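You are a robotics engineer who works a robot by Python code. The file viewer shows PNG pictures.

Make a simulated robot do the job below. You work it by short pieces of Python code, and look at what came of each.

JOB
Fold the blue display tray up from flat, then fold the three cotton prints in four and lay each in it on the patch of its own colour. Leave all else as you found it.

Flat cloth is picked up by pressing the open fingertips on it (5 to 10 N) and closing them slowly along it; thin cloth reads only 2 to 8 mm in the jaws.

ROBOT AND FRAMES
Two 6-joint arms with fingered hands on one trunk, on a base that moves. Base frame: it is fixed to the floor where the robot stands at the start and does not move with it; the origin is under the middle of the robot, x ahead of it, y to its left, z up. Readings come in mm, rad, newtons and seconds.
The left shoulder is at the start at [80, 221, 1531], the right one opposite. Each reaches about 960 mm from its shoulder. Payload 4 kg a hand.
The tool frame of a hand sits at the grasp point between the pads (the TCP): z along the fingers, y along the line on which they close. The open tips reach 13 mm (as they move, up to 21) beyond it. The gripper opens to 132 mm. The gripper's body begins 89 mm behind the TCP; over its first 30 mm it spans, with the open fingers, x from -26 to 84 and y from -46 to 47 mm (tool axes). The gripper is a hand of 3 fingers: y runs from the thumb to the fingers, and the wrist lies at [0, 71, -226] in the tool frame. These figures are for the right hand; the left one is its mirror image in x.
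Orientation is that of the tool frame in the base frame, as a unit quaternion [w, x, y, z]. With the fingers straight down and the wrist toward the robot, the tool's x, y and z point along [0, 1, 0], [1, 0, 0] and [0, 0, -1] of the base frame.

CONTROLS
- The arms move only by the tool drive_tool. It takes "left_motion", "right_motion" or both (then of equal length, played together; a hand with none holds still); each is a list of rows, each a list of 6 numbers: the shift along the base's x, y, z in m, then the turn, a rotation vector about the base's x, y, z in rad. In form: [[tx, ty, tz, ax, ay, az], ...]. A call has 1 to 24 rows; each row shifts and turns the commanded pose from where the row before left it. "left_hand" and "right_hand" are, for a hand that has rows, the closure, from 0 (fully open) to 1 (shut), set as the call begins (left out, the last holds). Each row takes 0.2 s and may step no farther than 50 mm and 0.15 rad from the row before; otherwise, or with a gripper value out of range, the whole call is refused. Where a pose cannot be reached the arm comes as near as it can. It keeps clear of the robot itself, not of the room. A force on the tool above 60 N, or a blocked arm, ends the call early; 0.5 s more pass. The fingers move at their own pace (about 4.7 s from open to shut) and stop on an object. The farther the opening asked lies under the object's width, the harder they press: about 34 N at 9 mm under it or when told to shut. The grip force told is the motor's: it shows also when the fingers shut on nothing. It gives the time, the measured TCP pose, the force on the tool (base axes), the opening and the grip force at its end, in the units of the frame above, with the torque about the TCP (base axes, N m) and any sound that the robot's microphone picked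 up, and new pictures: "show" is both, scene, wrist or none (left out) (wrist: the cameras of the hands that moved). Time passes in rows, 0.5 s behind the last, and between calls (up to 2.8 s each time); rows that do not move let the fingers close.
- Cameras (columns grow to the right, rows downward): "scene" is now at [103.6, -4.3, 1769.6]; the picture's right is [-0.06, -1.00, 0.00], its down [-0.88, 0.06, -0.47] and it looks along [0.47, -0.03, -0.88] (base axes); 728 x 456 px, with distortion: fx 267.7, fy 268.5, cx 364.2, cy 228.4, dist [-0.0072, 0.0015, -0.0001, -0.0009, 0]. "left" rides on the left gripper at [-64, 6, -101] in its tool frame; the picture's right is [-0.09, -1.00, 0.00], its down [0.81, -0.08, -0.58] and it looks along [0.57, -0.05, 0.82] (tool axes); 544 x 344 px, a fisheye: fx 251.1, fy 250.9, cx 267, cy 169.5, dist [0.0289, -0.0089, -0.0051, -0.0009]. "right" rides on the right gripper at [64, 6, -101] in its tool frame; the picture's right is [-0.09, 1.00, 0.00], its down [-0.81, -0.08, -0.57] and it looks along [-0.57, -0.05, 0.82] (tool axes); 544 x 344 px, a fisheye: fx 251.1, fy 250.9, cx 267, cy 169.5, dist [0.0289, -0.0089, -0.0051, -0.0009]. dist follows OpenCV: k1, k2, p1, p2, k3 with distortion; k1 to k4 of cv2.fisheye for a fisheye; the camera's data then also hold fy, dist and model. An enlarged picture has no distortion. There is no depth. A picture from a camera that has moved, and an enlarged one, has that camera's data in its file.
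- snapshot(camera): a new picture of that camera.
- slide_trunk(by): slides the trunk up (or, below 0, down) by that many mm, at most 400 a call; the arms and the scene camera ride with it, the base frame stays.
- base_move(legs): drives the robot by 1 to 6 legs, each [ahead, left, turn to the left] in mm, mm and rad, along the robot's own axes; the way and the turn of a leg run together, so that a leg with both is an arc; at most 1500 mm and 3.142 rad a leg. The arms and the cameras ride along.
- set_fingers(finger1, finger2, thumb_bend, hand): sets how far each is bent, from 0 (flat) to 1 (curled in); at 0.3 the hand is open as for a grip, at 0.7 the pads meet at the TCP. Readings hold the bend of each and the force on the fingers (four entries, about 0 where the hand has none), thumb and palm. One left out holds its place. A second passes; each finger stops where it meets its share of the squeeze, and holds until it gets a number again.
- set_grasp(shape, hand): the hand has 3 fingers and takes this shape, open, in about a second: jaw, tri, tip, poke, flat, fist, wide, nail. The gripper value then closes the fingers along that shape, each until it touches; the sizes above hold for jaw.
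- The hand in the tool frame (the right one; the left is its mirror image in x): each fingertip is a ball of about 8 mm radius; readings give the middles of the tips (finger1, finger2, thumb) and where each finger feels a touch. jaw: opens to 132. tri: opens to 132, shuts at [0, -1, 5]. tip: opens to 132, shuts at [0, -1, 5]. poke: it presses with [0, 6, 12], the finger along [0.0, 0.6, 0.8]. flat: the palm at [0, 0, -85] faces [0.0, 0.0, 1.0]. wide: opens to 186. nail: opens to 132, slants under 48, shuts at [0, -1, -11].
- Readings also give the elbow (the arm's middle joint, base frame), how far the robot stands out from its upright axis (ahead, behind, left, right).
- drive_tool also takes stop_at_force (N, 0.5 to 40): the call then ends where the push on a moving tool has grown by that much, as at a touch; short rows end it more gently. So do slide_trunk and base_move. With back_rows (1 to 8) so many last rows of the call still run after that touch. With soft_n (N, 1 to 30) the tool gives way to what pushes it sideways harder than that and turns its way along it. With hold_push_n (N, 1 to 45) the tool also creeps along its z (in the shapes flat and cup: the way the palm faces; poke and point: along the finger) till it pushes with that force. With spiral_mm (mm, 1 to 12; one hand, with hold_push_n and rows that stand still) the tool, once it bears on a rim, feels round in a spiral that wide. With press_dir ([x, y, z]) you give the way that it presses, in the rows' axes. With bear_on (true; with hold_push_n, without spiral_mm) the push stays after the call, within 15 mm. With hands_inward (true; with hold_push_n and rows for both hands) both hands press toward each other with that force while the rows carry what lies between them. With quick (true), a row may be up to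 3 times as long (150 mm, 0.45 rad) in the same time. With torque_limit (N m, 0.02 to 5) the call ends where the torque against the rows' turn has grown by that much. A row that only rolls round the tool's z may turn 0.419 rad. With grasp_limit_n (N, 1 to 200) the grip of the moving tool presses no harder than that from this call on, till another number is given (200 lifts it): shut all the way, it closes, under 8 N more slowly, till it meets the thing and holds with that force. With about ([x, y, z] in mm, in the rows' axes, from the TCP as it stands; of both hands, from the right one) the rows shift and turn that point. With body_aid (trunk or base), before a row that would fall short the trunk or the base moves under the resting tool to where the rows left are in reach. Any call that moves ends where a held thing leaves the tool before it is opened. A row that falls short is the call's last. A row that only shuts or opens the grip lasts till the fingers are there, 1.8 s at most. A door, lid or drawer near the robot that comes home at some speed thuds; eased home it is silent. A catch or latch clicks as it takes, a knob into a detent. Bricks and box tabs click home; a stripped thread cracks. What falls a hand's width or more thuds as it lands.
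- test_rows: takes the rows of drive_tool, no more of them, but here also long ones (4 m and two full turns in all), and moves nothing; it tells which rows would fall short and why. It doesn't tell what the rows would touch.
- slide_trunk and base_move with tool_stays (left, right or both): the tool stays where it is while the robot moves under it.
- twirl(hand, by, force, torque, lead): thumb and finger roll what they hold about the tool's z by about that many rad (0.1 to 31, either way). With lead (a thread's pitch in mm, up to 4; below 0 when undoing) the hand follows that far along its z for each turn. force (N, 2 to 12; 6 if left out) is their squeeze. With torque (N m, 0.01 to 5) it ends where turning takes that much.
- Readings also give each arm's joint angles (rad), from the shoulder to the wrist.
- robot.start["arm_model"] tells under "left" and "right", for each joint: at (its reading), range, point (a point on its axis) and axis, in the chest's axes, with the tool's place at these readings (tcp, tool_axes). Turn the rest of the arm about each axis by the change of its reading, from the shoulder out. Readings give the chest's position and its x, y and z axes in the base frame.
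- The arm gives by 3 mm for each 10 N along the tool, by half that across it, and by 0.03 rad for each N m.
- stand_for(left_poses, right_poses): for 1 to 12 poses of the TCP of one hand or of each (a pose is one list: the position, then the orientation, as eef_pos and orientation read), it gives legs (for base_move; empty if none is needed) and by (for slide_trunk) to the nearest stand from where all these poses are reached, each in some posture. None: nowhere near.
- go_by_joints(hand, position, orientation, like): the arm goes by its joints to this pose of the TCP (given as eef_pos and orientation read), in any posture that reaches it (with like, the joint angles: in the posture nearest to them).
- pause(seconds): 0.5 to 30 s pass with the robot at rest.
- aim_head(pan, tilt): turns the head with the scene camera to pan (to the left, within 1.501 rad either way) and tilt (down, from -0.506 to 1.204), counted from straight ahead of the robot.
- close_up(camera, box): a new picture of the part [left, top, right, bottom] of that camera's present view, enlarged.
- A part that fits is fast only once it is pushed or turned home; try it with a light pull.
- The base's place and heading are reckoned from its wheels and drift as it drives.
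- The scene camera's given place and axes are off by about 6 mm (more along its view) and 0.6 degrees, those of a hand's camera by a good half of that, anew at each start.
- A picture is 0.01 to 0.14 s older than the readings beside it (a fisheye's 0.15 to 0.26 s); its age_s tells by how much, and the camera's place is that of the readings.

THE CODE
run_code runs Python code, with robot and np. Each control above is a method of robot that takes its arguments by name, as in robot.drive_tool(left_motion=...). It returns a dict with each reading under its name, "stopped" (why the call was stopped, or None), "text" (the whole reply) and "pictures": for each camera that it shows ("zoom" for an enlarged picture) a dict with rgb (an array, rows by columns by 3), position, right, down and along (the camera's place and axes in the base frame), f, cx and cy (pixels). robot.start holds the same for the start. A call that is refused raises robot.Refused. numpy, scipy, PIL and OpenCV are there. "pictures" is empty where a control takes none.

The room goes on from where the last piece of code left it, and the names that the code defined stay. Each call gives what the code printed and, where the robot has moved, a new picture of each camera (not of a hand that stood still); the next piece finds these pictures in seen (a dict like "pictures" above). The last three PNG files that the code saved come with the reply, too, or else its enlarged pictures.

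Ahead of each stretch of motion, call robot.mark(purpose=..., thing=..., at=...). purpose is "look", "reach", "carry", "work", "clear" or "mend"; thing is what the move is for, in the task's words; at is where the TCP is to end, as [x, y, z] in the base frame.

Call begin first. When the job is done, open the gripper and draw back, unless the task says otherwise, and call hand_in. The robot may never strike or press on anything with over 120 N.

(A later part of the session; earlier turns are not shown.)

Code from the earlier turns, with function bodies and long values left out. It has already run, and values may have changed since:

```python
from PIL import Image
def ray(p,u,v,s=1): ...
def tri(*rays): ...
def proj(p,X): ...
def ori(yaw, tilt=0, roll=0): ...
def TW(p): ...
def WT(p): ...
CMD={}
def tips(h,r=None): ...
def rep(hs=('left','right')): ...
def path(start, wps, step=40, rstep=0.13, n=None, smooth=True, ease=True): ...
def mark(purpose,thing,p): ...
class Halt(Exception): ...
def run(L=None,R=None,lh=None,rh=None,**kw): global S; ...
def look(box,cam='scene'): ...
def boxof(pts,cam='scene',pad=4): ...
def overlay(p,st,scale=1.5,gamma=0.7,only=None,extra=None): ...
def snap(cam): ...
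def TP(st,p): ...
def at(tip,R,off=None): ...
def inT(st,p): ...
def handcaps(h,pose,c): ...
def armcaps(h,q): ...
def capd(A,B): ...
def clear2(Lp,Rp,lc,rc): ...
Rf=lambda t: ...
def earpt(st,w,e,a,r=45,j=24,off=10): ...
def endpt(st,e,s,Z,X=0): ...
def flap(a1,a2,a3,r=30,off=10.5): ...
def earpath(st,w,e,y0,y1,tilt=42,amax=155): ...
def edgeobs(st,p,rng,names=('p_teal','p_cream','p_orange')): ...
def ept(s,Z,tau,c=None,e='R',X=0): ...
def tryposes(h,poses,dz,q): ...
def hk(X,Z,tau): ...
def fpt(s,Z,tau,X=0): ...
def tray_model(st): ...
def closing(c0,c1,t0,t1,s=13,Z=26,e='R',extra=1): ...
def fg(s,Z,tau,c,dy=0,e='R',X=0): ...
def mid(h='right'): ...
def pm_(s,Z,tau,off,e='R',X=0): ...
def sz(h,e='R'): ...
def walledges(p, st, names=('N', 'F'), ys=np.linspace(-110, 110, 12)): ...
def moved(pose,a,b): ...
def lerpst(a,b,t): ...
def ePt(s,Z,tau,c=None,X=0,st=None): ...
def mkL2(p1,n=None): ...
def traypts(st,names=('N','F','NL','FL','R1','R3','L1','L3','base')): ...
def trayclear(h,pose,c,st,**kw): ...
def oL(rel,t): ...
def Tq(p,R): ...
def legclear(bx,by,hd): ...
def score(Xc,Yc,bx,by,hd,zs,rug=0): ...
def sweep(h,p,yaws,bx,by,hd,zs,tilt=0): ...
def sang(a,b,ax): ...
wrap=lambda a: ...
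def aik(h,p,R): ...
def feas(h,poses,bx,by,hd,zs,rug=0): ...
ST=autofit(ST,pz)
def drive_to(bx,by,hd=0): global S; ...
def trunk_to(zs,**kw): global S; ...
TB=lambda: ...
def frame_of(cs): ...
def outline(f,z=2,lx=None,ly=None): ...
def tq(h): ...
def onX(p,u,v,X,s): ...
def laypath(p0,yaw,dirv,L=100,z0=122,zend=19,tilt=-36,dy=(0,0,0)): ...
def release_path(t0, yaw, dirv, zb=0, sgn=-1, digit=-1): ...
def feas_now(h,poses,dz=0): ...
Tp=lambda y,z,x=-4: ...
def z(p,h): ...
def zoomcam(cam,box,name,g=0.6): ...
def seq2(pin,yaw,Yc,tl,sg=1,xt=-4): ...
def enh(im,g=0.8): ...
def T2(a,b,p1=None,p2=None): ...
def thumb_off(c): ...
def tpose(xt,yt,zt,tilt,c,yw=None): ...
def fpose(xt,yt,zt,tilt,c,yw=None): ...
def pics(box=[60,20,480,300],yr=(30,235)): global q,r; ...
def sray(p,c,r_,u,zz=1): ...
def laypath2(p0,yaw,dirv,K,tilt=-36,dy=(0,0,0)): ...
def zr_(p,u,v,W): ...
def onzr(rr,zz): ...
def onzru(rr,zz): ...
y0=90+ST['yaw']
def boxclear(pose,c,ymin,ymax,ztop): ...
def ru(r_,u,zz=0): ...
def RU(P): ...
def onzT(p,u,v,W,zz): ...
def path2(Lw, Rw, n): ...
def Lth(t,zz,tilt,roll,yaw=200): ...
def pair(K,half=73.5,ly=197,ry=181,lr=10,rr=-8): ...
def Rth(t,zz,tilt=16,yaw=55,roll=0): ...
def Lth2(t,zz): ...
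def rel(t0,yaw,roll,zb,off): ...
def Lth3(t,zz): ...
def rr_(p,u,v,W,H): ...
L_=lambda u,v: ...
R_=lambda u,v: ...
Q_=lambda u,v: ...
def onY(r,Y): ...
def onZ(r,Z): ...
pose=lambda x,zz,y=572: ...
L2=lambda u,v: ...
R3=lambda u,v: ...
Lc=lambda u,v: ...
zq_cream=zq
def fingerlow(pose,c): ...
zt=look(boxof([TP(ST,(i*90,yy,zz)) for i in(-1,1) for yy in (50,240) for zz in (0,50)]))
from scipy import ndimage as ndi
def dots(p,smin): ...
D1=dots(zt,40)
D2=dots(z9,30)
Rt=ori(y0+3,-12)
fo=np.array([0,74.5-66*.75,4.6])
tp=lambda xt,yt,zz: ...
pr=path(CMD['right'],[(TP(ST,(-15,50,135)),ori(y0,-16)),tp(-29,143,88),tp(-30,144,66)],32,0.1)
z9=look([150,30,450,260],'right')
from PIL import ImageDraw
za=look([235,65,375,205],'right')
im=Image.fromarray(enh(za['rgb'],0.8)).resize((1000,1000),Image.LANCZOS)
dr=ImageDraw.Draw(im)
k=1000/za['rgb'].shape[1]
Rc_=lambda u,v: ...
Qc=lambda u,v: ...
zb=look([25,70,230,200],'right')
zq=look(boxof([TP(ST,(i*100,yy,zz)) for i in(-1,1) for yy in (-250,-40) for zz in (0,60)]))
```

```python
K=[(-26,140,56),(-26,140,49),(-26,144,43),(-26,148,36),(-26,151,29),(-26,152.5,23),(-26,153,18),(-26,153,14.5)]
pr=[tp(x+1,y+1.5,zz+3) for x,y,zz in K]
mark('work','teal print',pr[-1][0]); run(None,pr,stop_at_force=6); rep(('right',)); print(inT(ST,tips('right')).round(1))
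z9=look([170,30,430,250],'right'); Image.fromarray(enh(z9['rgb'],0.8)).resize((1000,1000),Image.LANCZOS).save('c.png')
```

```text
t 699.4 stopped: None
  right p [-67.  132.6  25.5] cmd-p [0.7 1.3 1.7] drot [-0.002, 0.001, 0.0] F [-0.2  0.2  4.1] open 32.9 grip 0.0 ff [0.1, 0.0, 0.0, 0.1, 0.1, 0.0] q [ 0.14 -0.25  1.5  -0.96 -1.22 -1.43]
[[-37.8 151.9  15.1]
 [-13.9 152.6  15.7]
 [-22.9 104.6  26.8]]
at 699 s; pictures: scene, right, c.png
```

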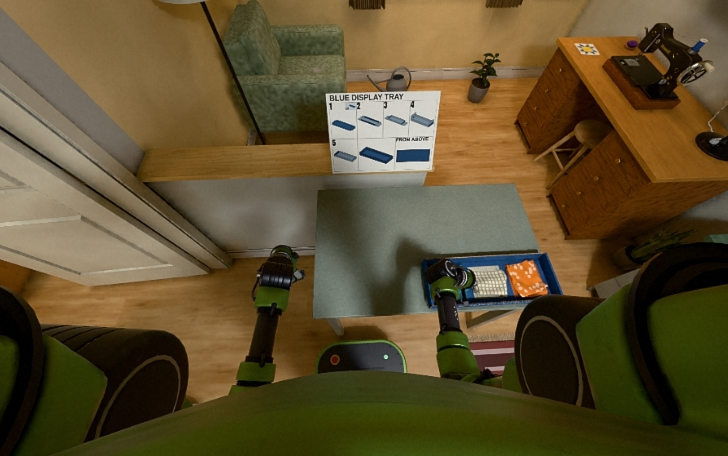

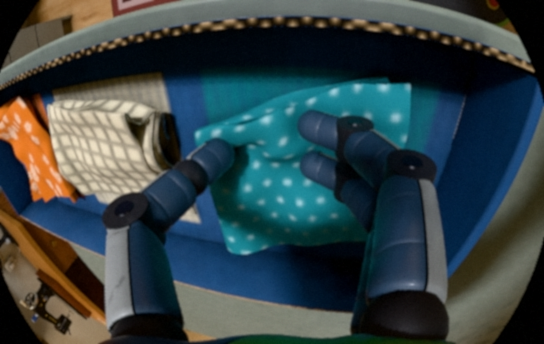

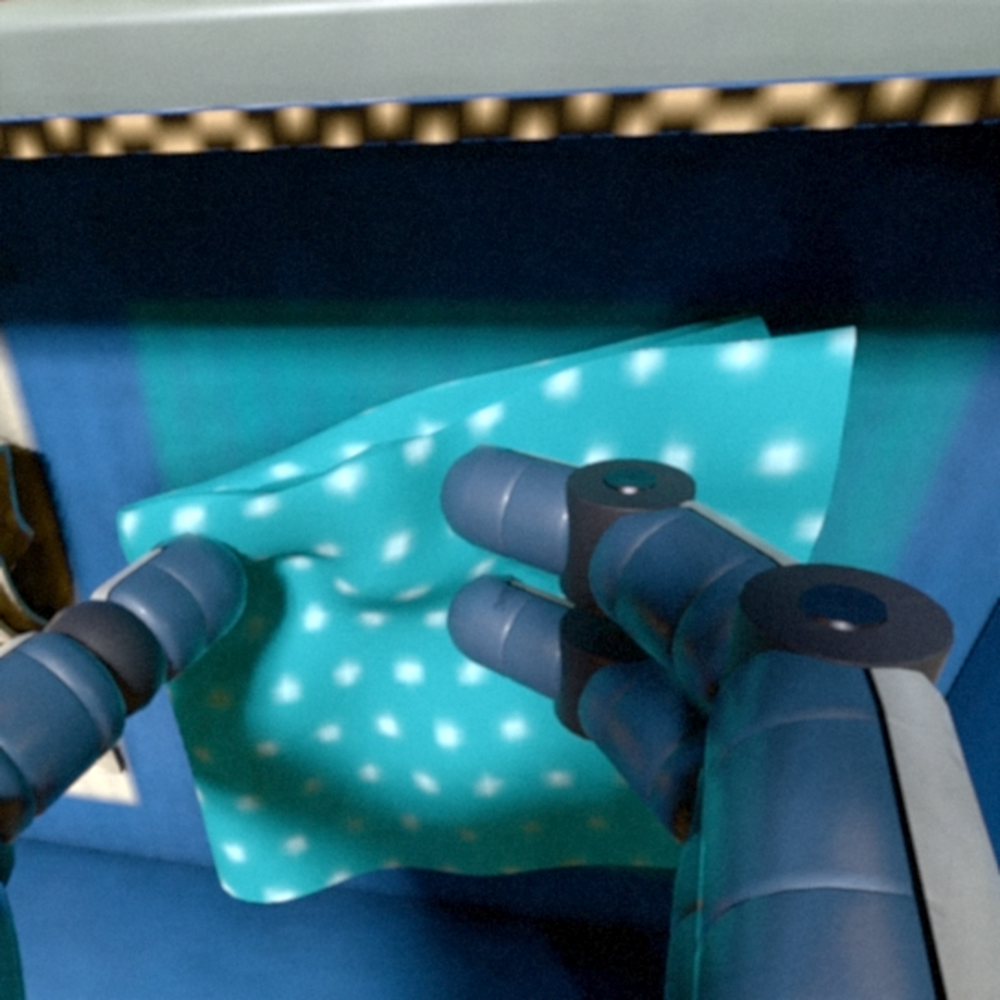

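```python
c=CMD['right']
pr=path(c,[(c[0]+[0,0,25],c[1]),(c[0]+[0,8,75],c[1])],18,0.1)
mark('clear','teal print',(-60,300,170))
try: run(None,pr)
except Halt as e: print('halt',e)
rep(('right',))
z9=look([180,20,420,220],'right'); Image.fromarray(enh(z9['rgb'],0.8)).resize((1000,1000),Image.LANCZOS).save('c.png')
zb=look([60,50,240,180],'right'); Image.fromarray(enh(zb['rgb'],0.9)).resize((1000,1000),Image.LANCZOS).save('b.png')
```

```text
t 701.1 stopped: None
  right p [-67.3 141.   98.5] cmd-p [1.1 1.  3.7] drot [-0.002, 0.001, 0.0] F [ 0.6 -0.6 -0.2] open 33.1 grip 0.1 ff [0.1, 0.1, 0.0, 0.0, 0.1, 0.0] q [ 0.11 -0.32  1.78 -0.91 -1.37 -1.58]
at 701 s; pictures: scene, right, c.png, b.png
```

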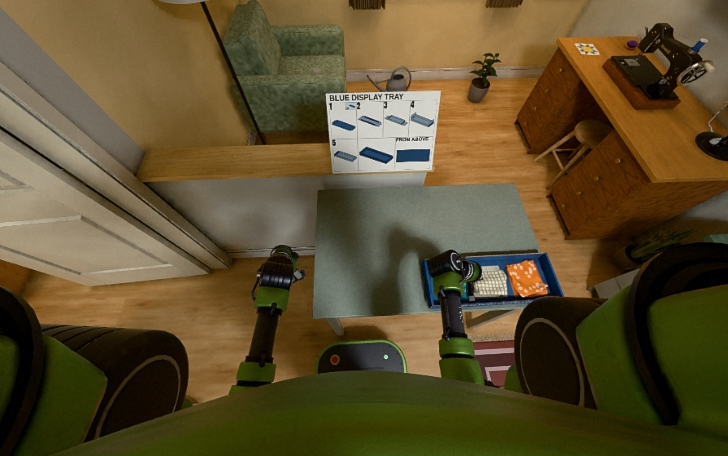

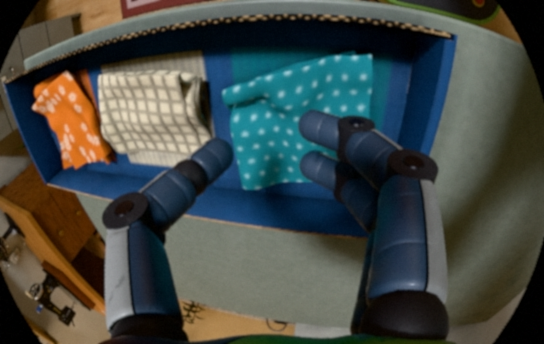

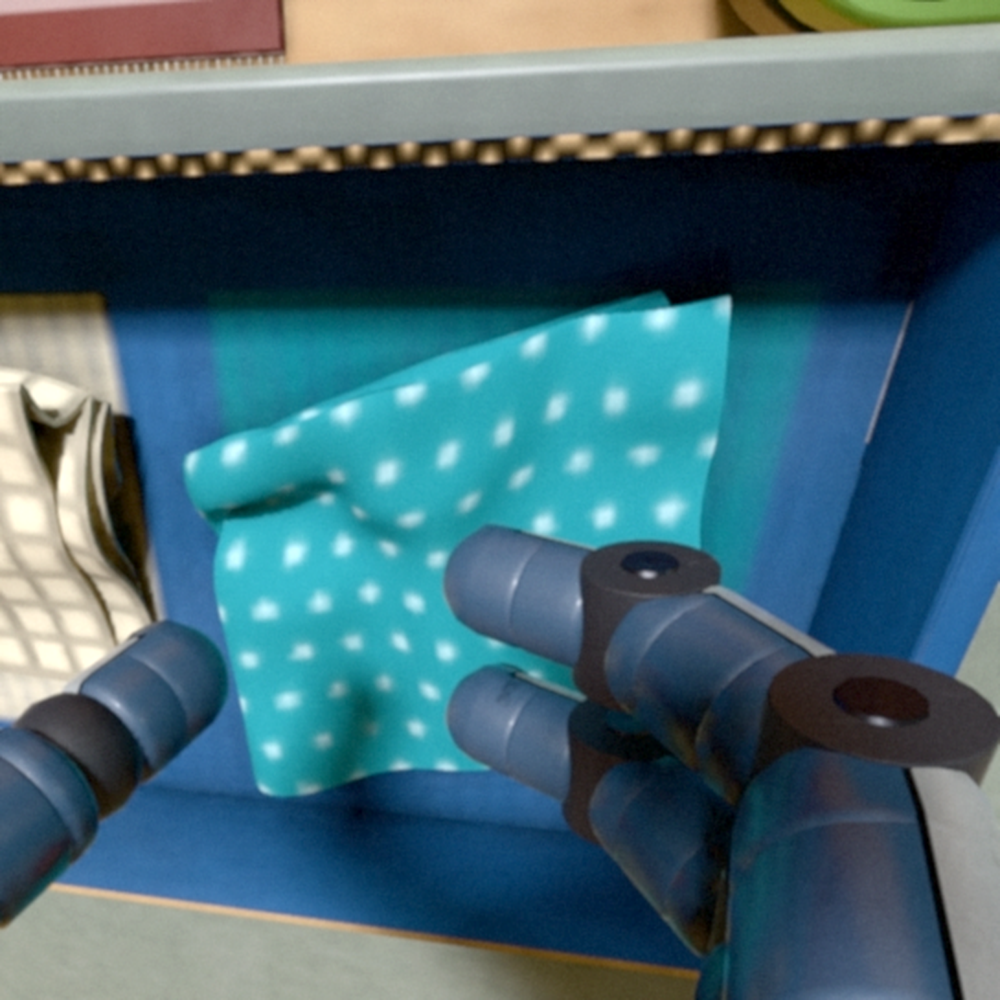

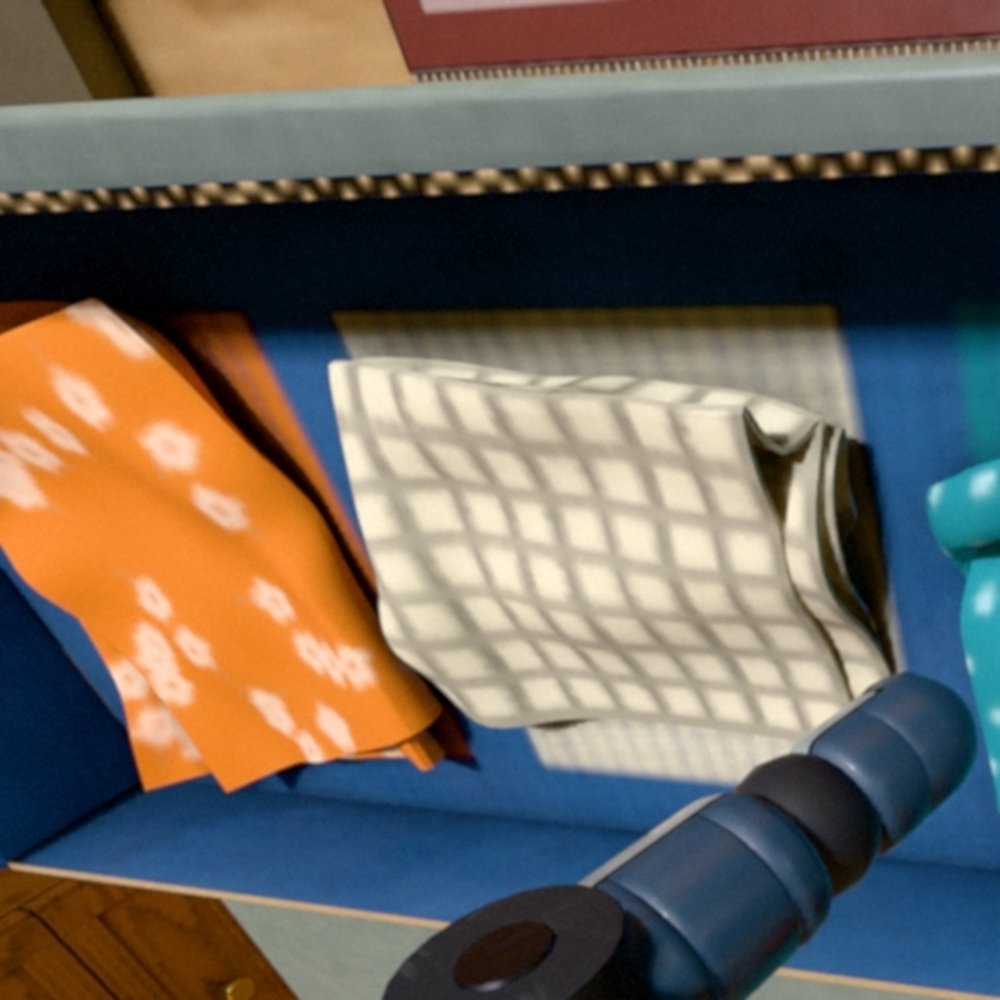

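```python
Rc_=lambda u,v: rr_(zb,u,v,1000,1000); Qc=lambda u,v: rr_(zq_cream,u,v,1456,912)
for nm,a,b in [('top corner',(745,408),(477,652)),('tuck bottom',(783,447),(457,619)),('tuck lower',(822,421),(420,643)),('low corner',(847,432),(400,633)),('fold near',(331,364),(895,660)),('sq1',(722,432),(505,635)),('sq2',(722,485),(492,583)),('sq3',(740,555),(480,528)),('sq4',(757,607),(468,480))]:
    x,e=tri(Rc_(*a),Qc(*b)); print(nm,inT(ST,WT(x)).round(1),e)
zc=look([150,55,225,135],'right'); Image.fromarray(enh(zc['rgb'],1.0)).resize((1000,1000),Image.LANCZOS).save('b.png')
Image.fromarray(enh(zq_cream['rgb'],1.0)).resize((1456,912),Image.LANCZOS).crop((280,260,680,700)).resize((1000,1100),Image.LANCZOS).save('a.png')
```

```text
top corner [[-50.3  58.4  37. ]] [0.3, 0.3]
tuck bottom [[-37.2  51.7  15.8]] [0.2, 0.2]
tuck lower [[-44.   64.9  21.5]] [0.1, 0.1]
low corner [[-39.   64.9  11.6]] [0.1, 0.1]
fold near [[-52.8 -55.6  14. ]] [0.0, 0.0]
sq1 [[-44.1  46.6  28.3]] [0.8, 0.8]
sq2 [[-35.6  51.1  39.2]] [0.9, 0.9]
sq3 [[-21.1  49.5  37.1]] [0.6, 0.6]
sq4 [[-7.8 47.3 32.9]] [0.5, 0.5]
at 701 s; pictures: b.png, a.png
```

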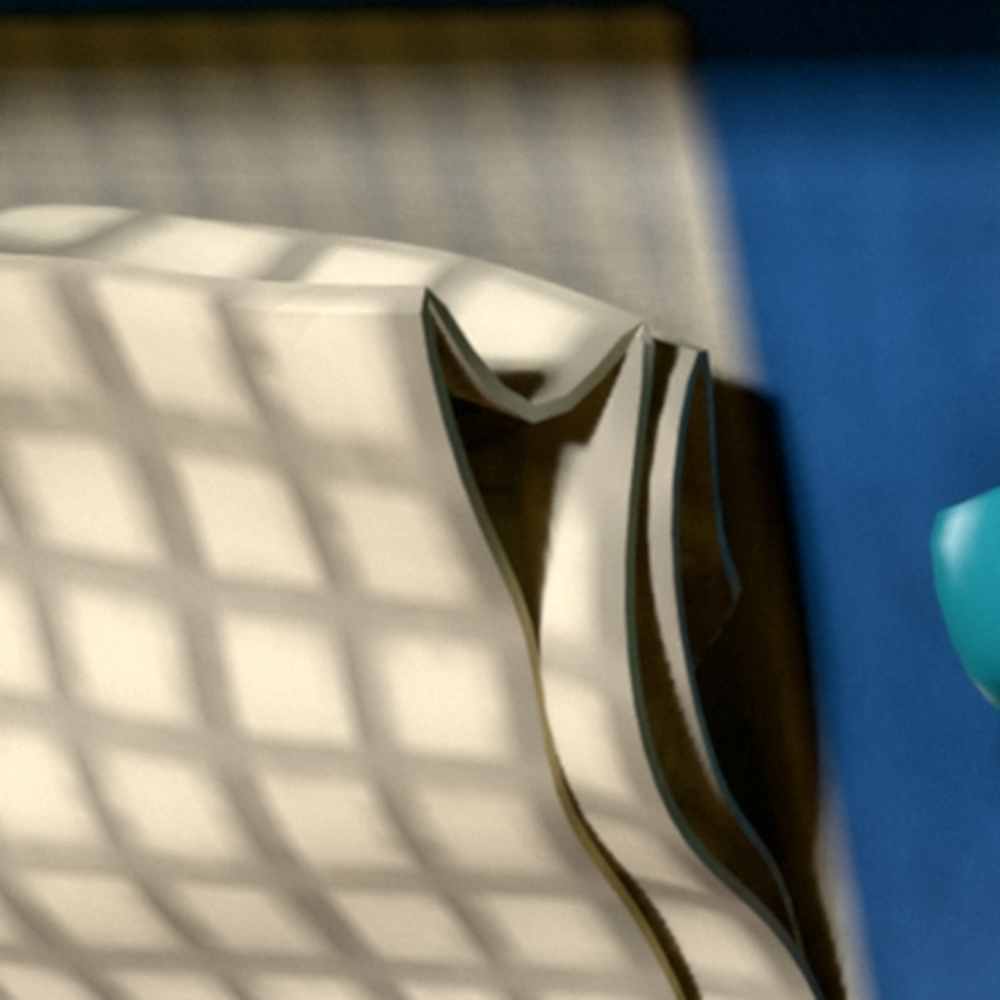

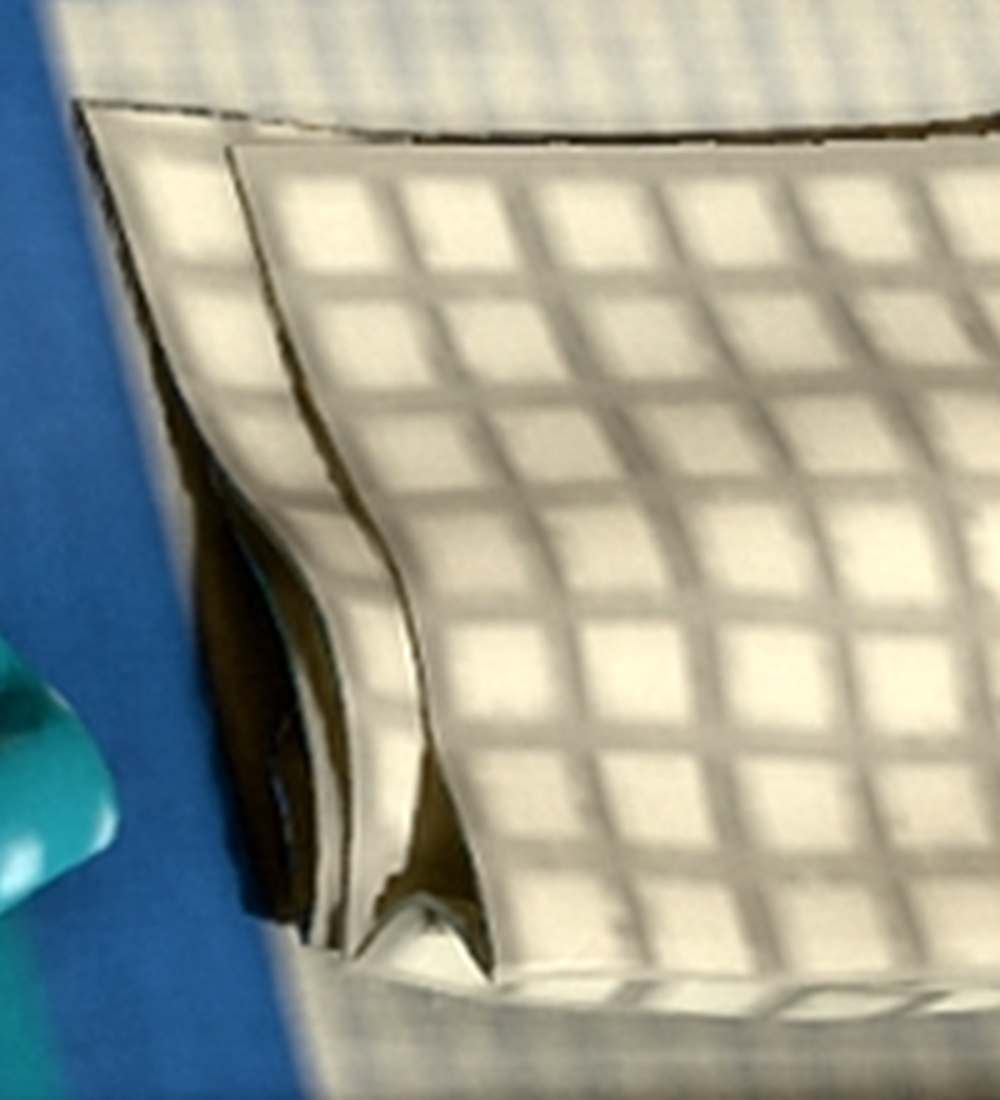

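```python
Rt=ori(y0+1,-9)
tp=lambda xt,yt,zz: at(TP(ST,(xt+1,yt+1.5,zz+3)),Rt,fo)
pa=path(CMD['right'],[tp(-26,75,78),tp(-24,41,64),tp(-24,40,51)],30,0.1)
K=[(-24,40,45),(-23,40,39),(-21,40,33),(-19,40,27),(-17.5,40,22),(-17,40,18),(-17,40,15)]
pb=[tp(*k) for k in K]
print(feas_now('right',pb).round(2)[-1],trayclear('right',pb[-1],.75,ST),fingerlow(pb[-1],.75))
mark('reach','cream print',pa[-1][0]); run(None,pa)
mark('work','cream print',pb[-1][0]); run(None,pb,stop_at_force=6); rep(('right',)); print(inT(ST,tips('right')).round(1))
z9=look([130,30,400,250],'right'); Image.fromarray(enh(z9['rgb'],0.9)).resize((1000,1000),Image.LANCZOS).save('c.png')
```

```text
[  0.53  -0.11   1.39  -0.9   -0.97  -1.71 599.88] (47.2, 'f0/N') [(65, 75), (72, 48), (72, 50), (63, 38), (53, 27), (53, 28), (47, 19), (41, 10)]
t 705.0 stopped: None
  right p [-58.3  19.4  24.5] cmd-p [0.6 1.1 2. ] drot [-0.002, 0.003, 0.001] F [ 1.2 -0.1  5.9] open 32.9 grip 0.1 ff [0.1, 0.0, 0.0, 0.0, 0.0, 0.1] q [ 0.54 -0.12  1.4  -0.89 -0.96 -1.71]
[[-28.7  39.6  15.2]
 [ -4.7  39.4  15.9]
 [-16.5  -9.8  24.8]]
at 705 s; pictures: scene, right, c.png
```

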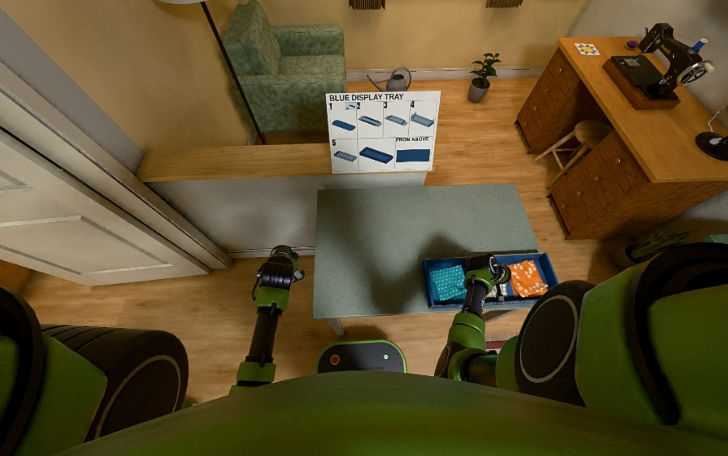

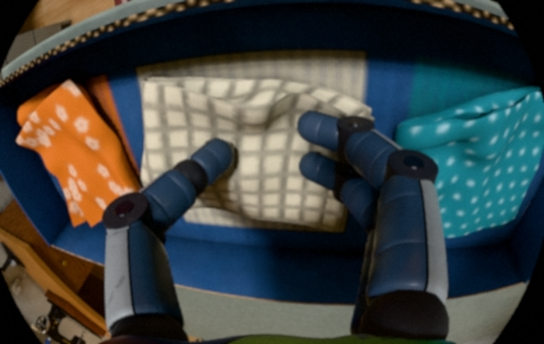

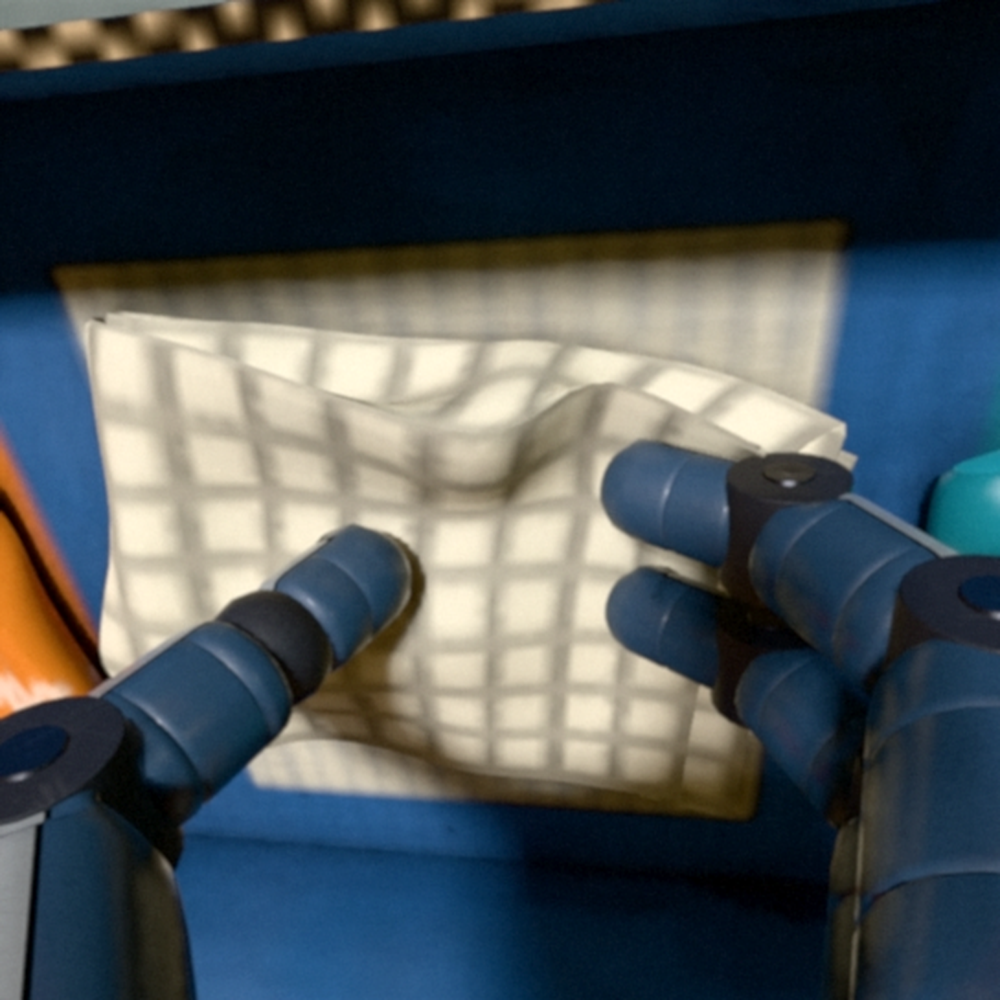

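```python
c=CMD['right']
pr=path(c,[(c[0]+[0,0,25],c[1]),(c[0]+[6,6,70],c[1]),(c[0]+[22,22,135],ori(y0+1,-5))],22,0.1)
mark('clear','cream print',pr[-1][0])
try: run(None,pr)
except Halt as e: print('halt',e)
rep(('right',))
zb=look([185,10,345,150],'right'); Image.fromarray(enh(zb['rgb'],1.0)).resize((1000,1000),Image.LANCZOS).save('b.png')
z9=look([320,10,450,150],'right'); Image.fromarray(enh(z9['rgb'],0.8)).resize((1000,1000),Image.LANCZOS).save('c.png')
zo=look([90,30,220,160],'right'); Image.fromarray(enh(zo['rgb'],0.8)).resize((1000,1000),Image.LANCZOS).save('a.png')
```

```text
t 707.1 stopped: None
  right p [-36.3  41.4 157.8] cmd-p [0.6 1.1 3.7] drot [0.002, -0.001, 0.002] F [ 0.3 -0.4  0.1] open 33.6 grip 0.1 ff [0.0, 0.0, 0.0, 0.0, 0.1, 0.0] q [ 0.48 -0.15  1.84 -0.69 -1.32 -2.03]
at 707 s; pictures: scene, right, b.png, c.png, a.png
```

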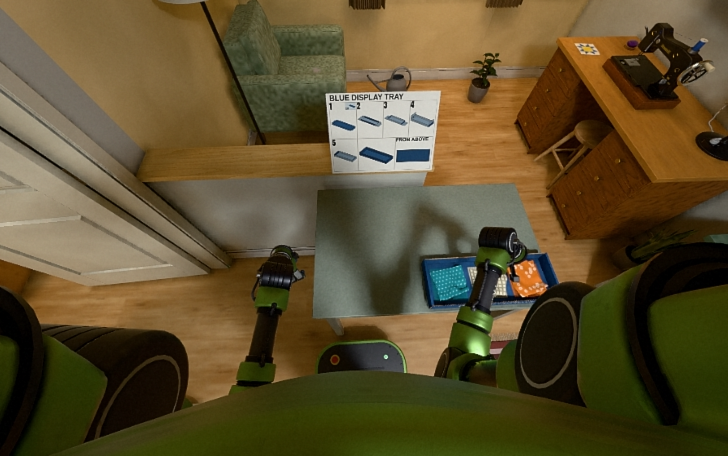

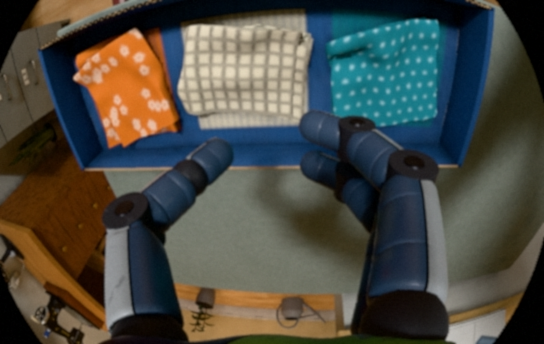

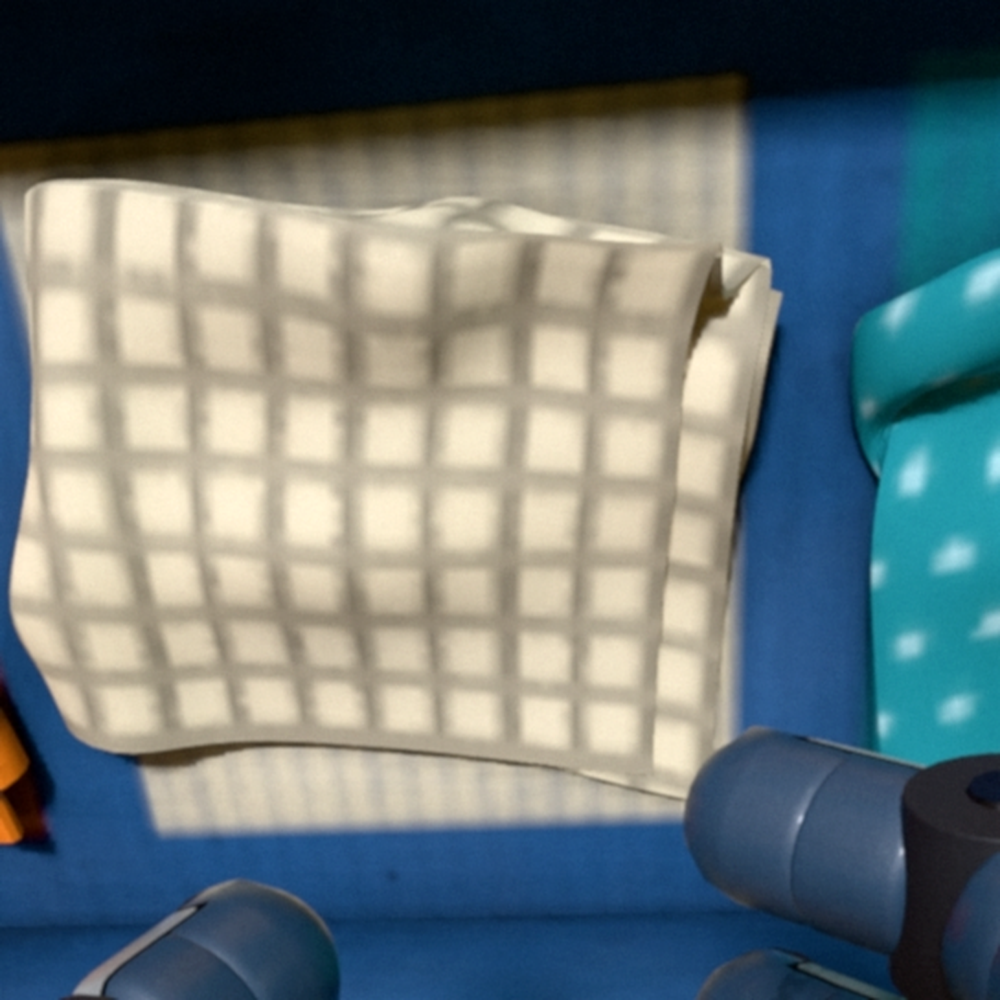

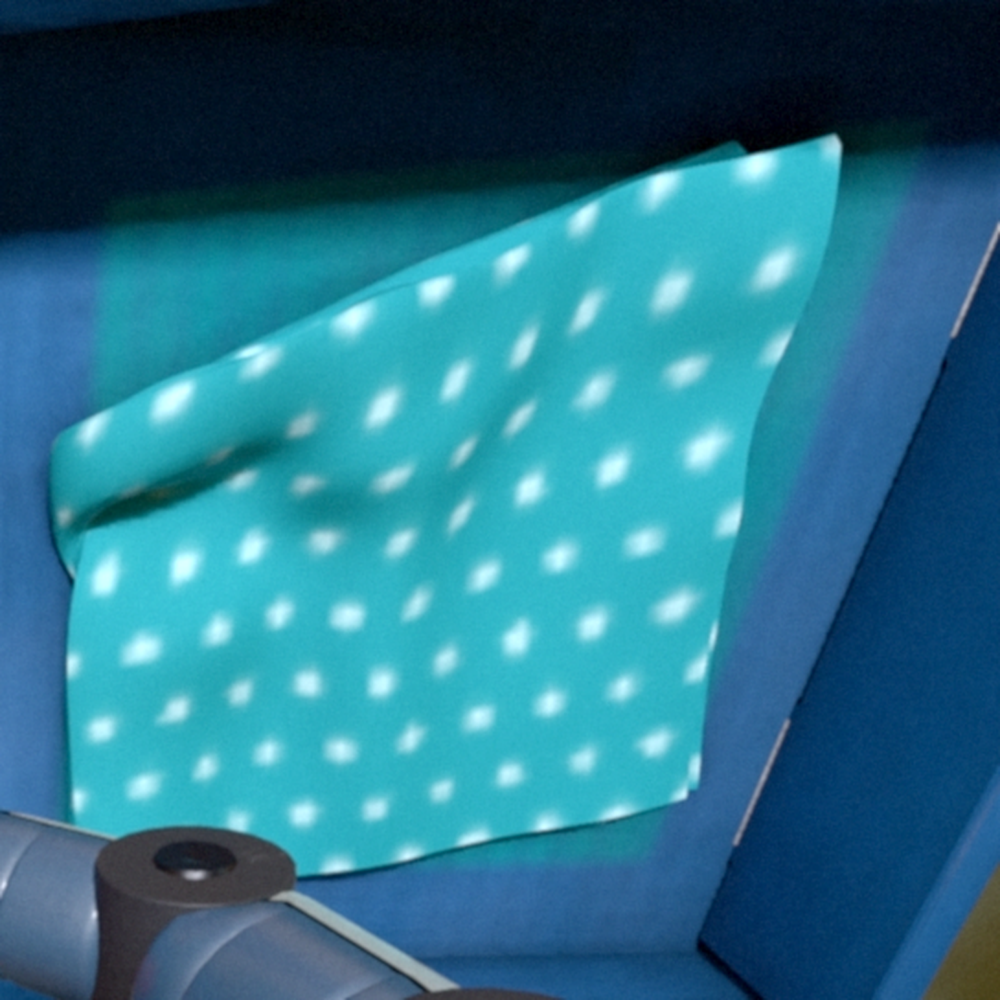

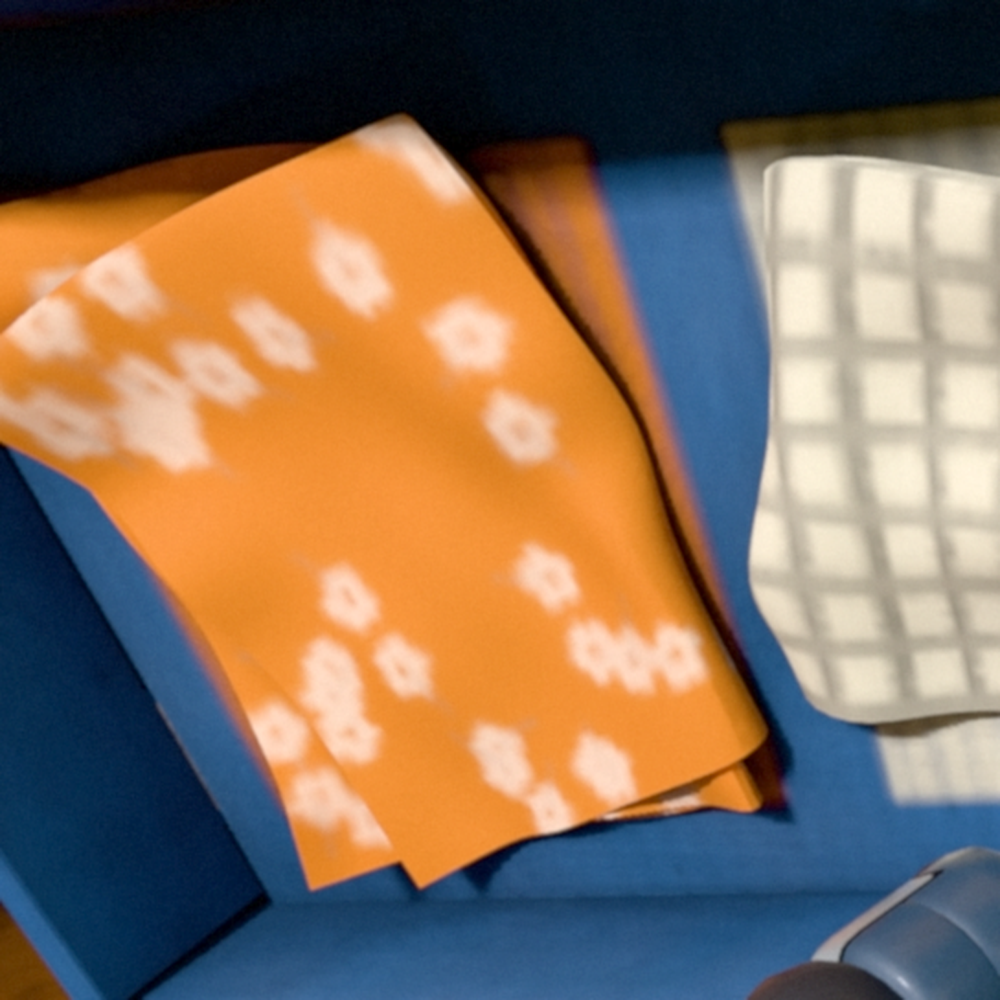

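```python
Rp=path(CMD['right'],[((-90,230,235),ori(105,-12,-6)),((-130,400,250),ori(118,-5,-12))],40,0.1)
Lp=path(CMD['left'],[((-70,715,200),ori(198,-12,8))],n=len(Rp))
print(len(Rp),feas_now('right',Rp).round(2)[[len(Rp)//2,-1]],feas_now('left',Lp).round(2)[-1],clear2(Lp,Rp,0,0))
for e in [((-130,400,250),ori(118,-5,-12)),((-100,330,230),ori(110,-8,-10)),((-90,380,220),ori(125,-12,-8)),((-60,400,200),ori(125,-12,-8))]:
    print(e[0],feas_now('right',[(np.array(e[0],float),e[1])]).round(2))
```

```text
11 [[ -0.28  -0.49   2.29  -0.91  -1.66  -1.66 366.37]
 [ -0.97  -0.44   2.33  -0.86  -1.99  -1.33 355.06]] [ -0.13  -0.66   2.27  -0.39  -0.76  -2.47 373.63] (125.7, 'wrist/wrist')
(-130, 400, 250) [[ -0.97  -0.44   2.33  -0.86  -1.99  -1.33 355.06]]
(-100, 330, 230) [[ -0.67  -0.46   2.27  -0.88  -1.85  -1.41 371.8 ]]
(-90, 380, 220) [[ -0.86  -0.4    2.18  -0.94  -1.81  -1.48 399.12]]
(-60, 400, 200) [[ -0.82  -0.31   2.06  -0.93  -1.76  -1.48 436.04]]
at 707 s; pictures: none, as the robot has not moved
```

```python
Rp=path(CMD['right'],[((-55,200,200),ori(100,-6,-4)),((-70,385,205),ori(112,-5,-9))],36,0.1)
Lp=path(CMD['left'],[((-50,712,190),ori(198,-10,8))],n=len(Rp))
F=feas_now('right',Rp); print(len(Rp),F.round(2)[-1],np.abs(F[:,4]).max(),clear2(Lp,Rp,0,0))
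assert np.abs(F[:,4]).max()<1.98
mark('clear','blue display tray',Rp[-1][0]); run(Lp,Rp,0,0); rep()
zq=look(boxof([TP(ST,(i*100,yy,zz)) for i in(-1,1) for yy in (-250,250) for zz in (0,55)])); Image.fromarray(enh(zq['rgb'],0.9)).resize((1456,912),Image.LANCZOS).save('a.png')
zt=look(boxof([TP(ST,(i*90,yy,zz)) for i in(-1,1) for yy in (-75,235) for zz in (0,40)])); Image.fromarray(enh(zt['rgb'],0.9)).resize((1456,912),Image.LANCZOS).save('b.png')
```

```text
11 [ -0.72  -0.32   2.11  -0.82  -1.86  -1.39 419.37] 1.8600253426832443 (126.6, 'wrist/wrist')
t 709.8 stopped: None
  left p [-51.3 711.5 191.4] cmd-p [ 1.3  0.5 -1.4] drot [0.003, 0.002, 0.003] F [-0.6 -0.5 -0.1] open 131.0 grip 0.1 ff [0.0, 0.1, 0.0, 0.0, 0.0, 0.0] q [-0.12 -0.59  2.23 -0.33 -0.8  -2.52]
  right p [-71.7 383.8 201.9] cmd-p [1.7 1.2 3.1] drot [0.002, 0.0, 0.001] F [ 0.9  0.3 -0.2] open 130.6 grip 0.1 ff [0.1, 0.0, 0.1, 0.0, 0.0, 0.0] q [-0.73 -0.33  2.12 -0.83 -1.86 -1.38]
at 710 s; pictures: scene, right, left, a.png, b.png
```

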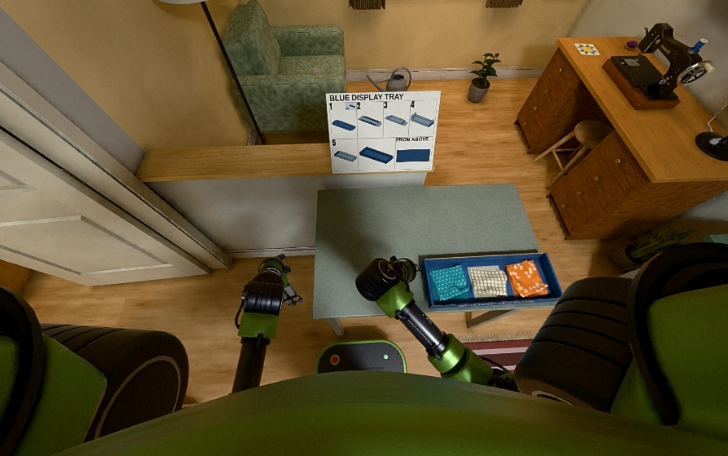

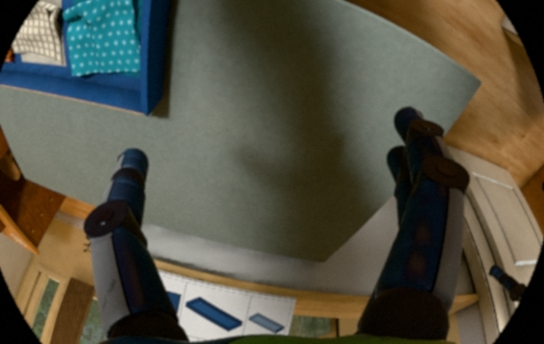

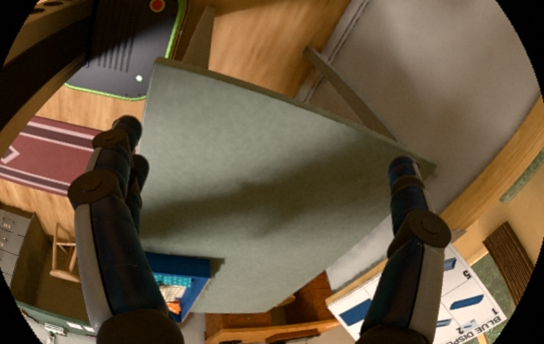

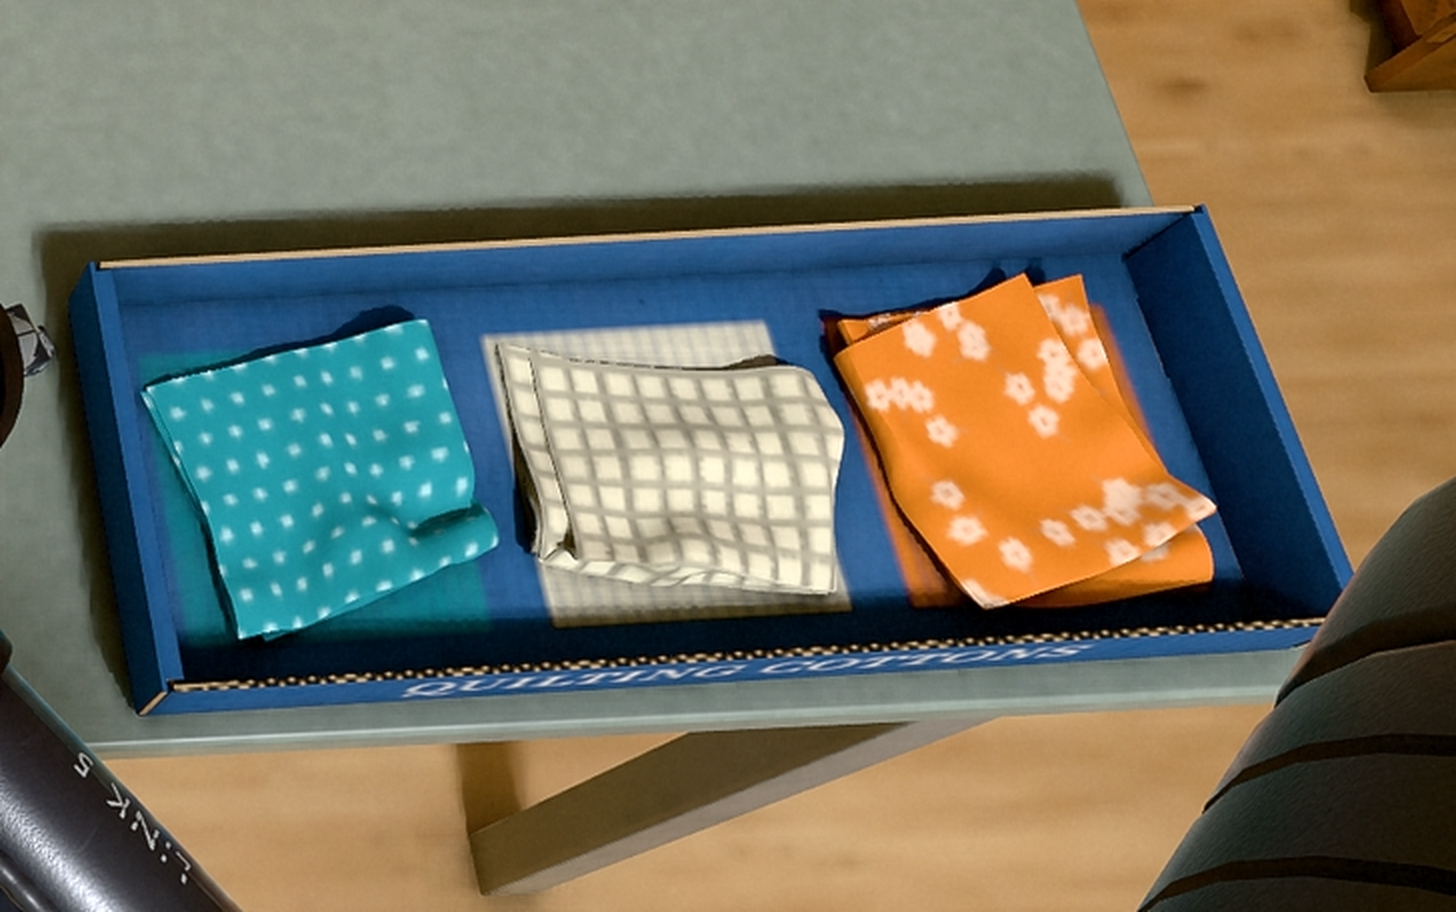

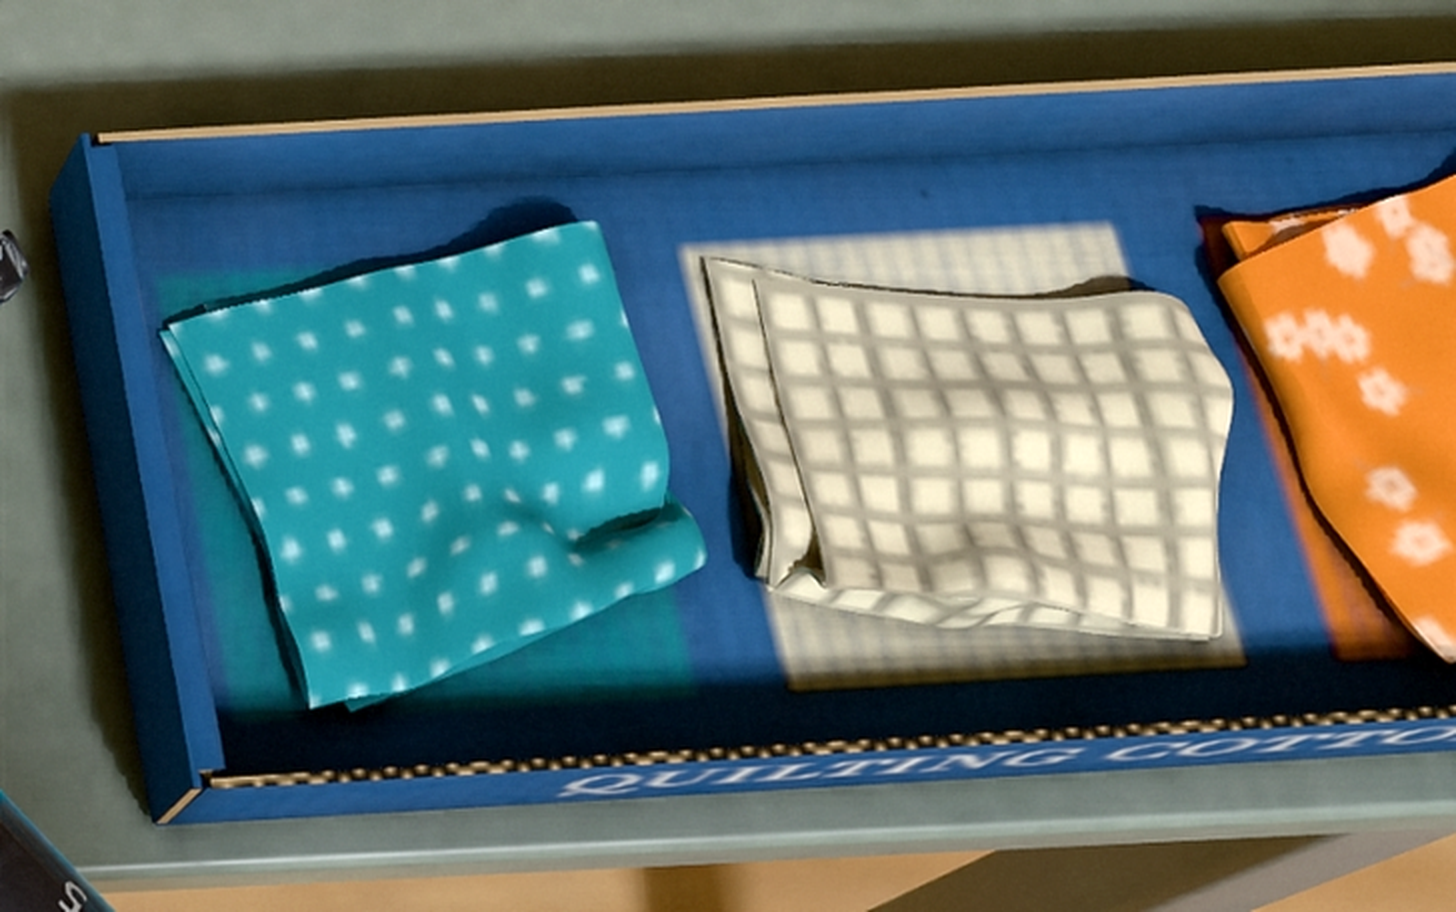

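```python
Qc=lambda u,v: rr_(zt,u,v,1456,912); Cc=lambda u,v: rr_(zb,u,v,1000,1000); Tc=lambda u,v: rr_(z9,u,v,1000,1000)
for nm,a,b in [('cream top corner',Cc(721,244),Qc(826,585)),('cream fold near',Cc(30,188),Qc(1219,636)),('cream sq',Cc(388,430),Qc(992,497)),('cream sq',Cc(395,275),Qc(1003,578)),('cream far top',Cc(653,772),Qc(755,280)),('cream fold',Cc(13,590),Qc(1232,395)),
  ('teal near corner',Tc(836,134),Qc(308,708)),('teal lower near',Tc(736,142),Qc(352,712)),('teal far',Tc(688,799),Qc(170,324)),('teal d',Tc(383,408),Qc(537,566)),('teal d',Tc(456,380),Qc(488,581)),('teal d',Tc(350,320),Qc(580,609)),('teal d',Tc(172,401),Qc(665,569)),('teal d',Tc(435,291),Qc(532,626))]:
    x,e=tri(a,b); print(nm,inT(ST,WT(x)).round(0),e)
Image.fromarray(robot.start['pictures']['scene']['rgb']).resize((1456,912),Image.LANCZOS).save('a.png')
Image.fromarray(snap('scene')['rgb']).resize((1456,912),Image.LANCZOS).save('b.png')
Image.fromarray(overlay(zq,ST,1.8,0.8)).save('c.png')
```

```text
cream top corner [[-42.  61.  34.]] [0.2, 0.2]
cream fold near [[-56. -50.  13.]] [0.5, 0.5]
cream sq [[-19.   7.  27.]] [0.5, 0.5]
cream sq [[-41.  11.  29.]] [0.5, 0.5]
cream far top [[49. 50. 15.]] [0.4, 0.4]
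cream fold [[ -0. -57.  44.]] [0.2, 0.2]
teal near corner [[-62. 198.  16.]] [0.3, 0.3]
teal lower near [[-62. 185.  12.]] [0.7, 0.7]
teal far [[ 45. 216.  15.]] [0.7, 0.7]
teal d [[-31. 134.  30.]] [0.6, 0.6]
teal d [[-34. 147.  26.]] [0.3, 0.3]
teal d [[-44. 126.  31.]] [0.3, 0.3]
teal d [[-34. 100.  30.]] [0.2, 0.2]
teal d [[-47. 139.  29.]] [0.5, 0.5]
at 710 s; pictures: a.png, b.png, c.png
```

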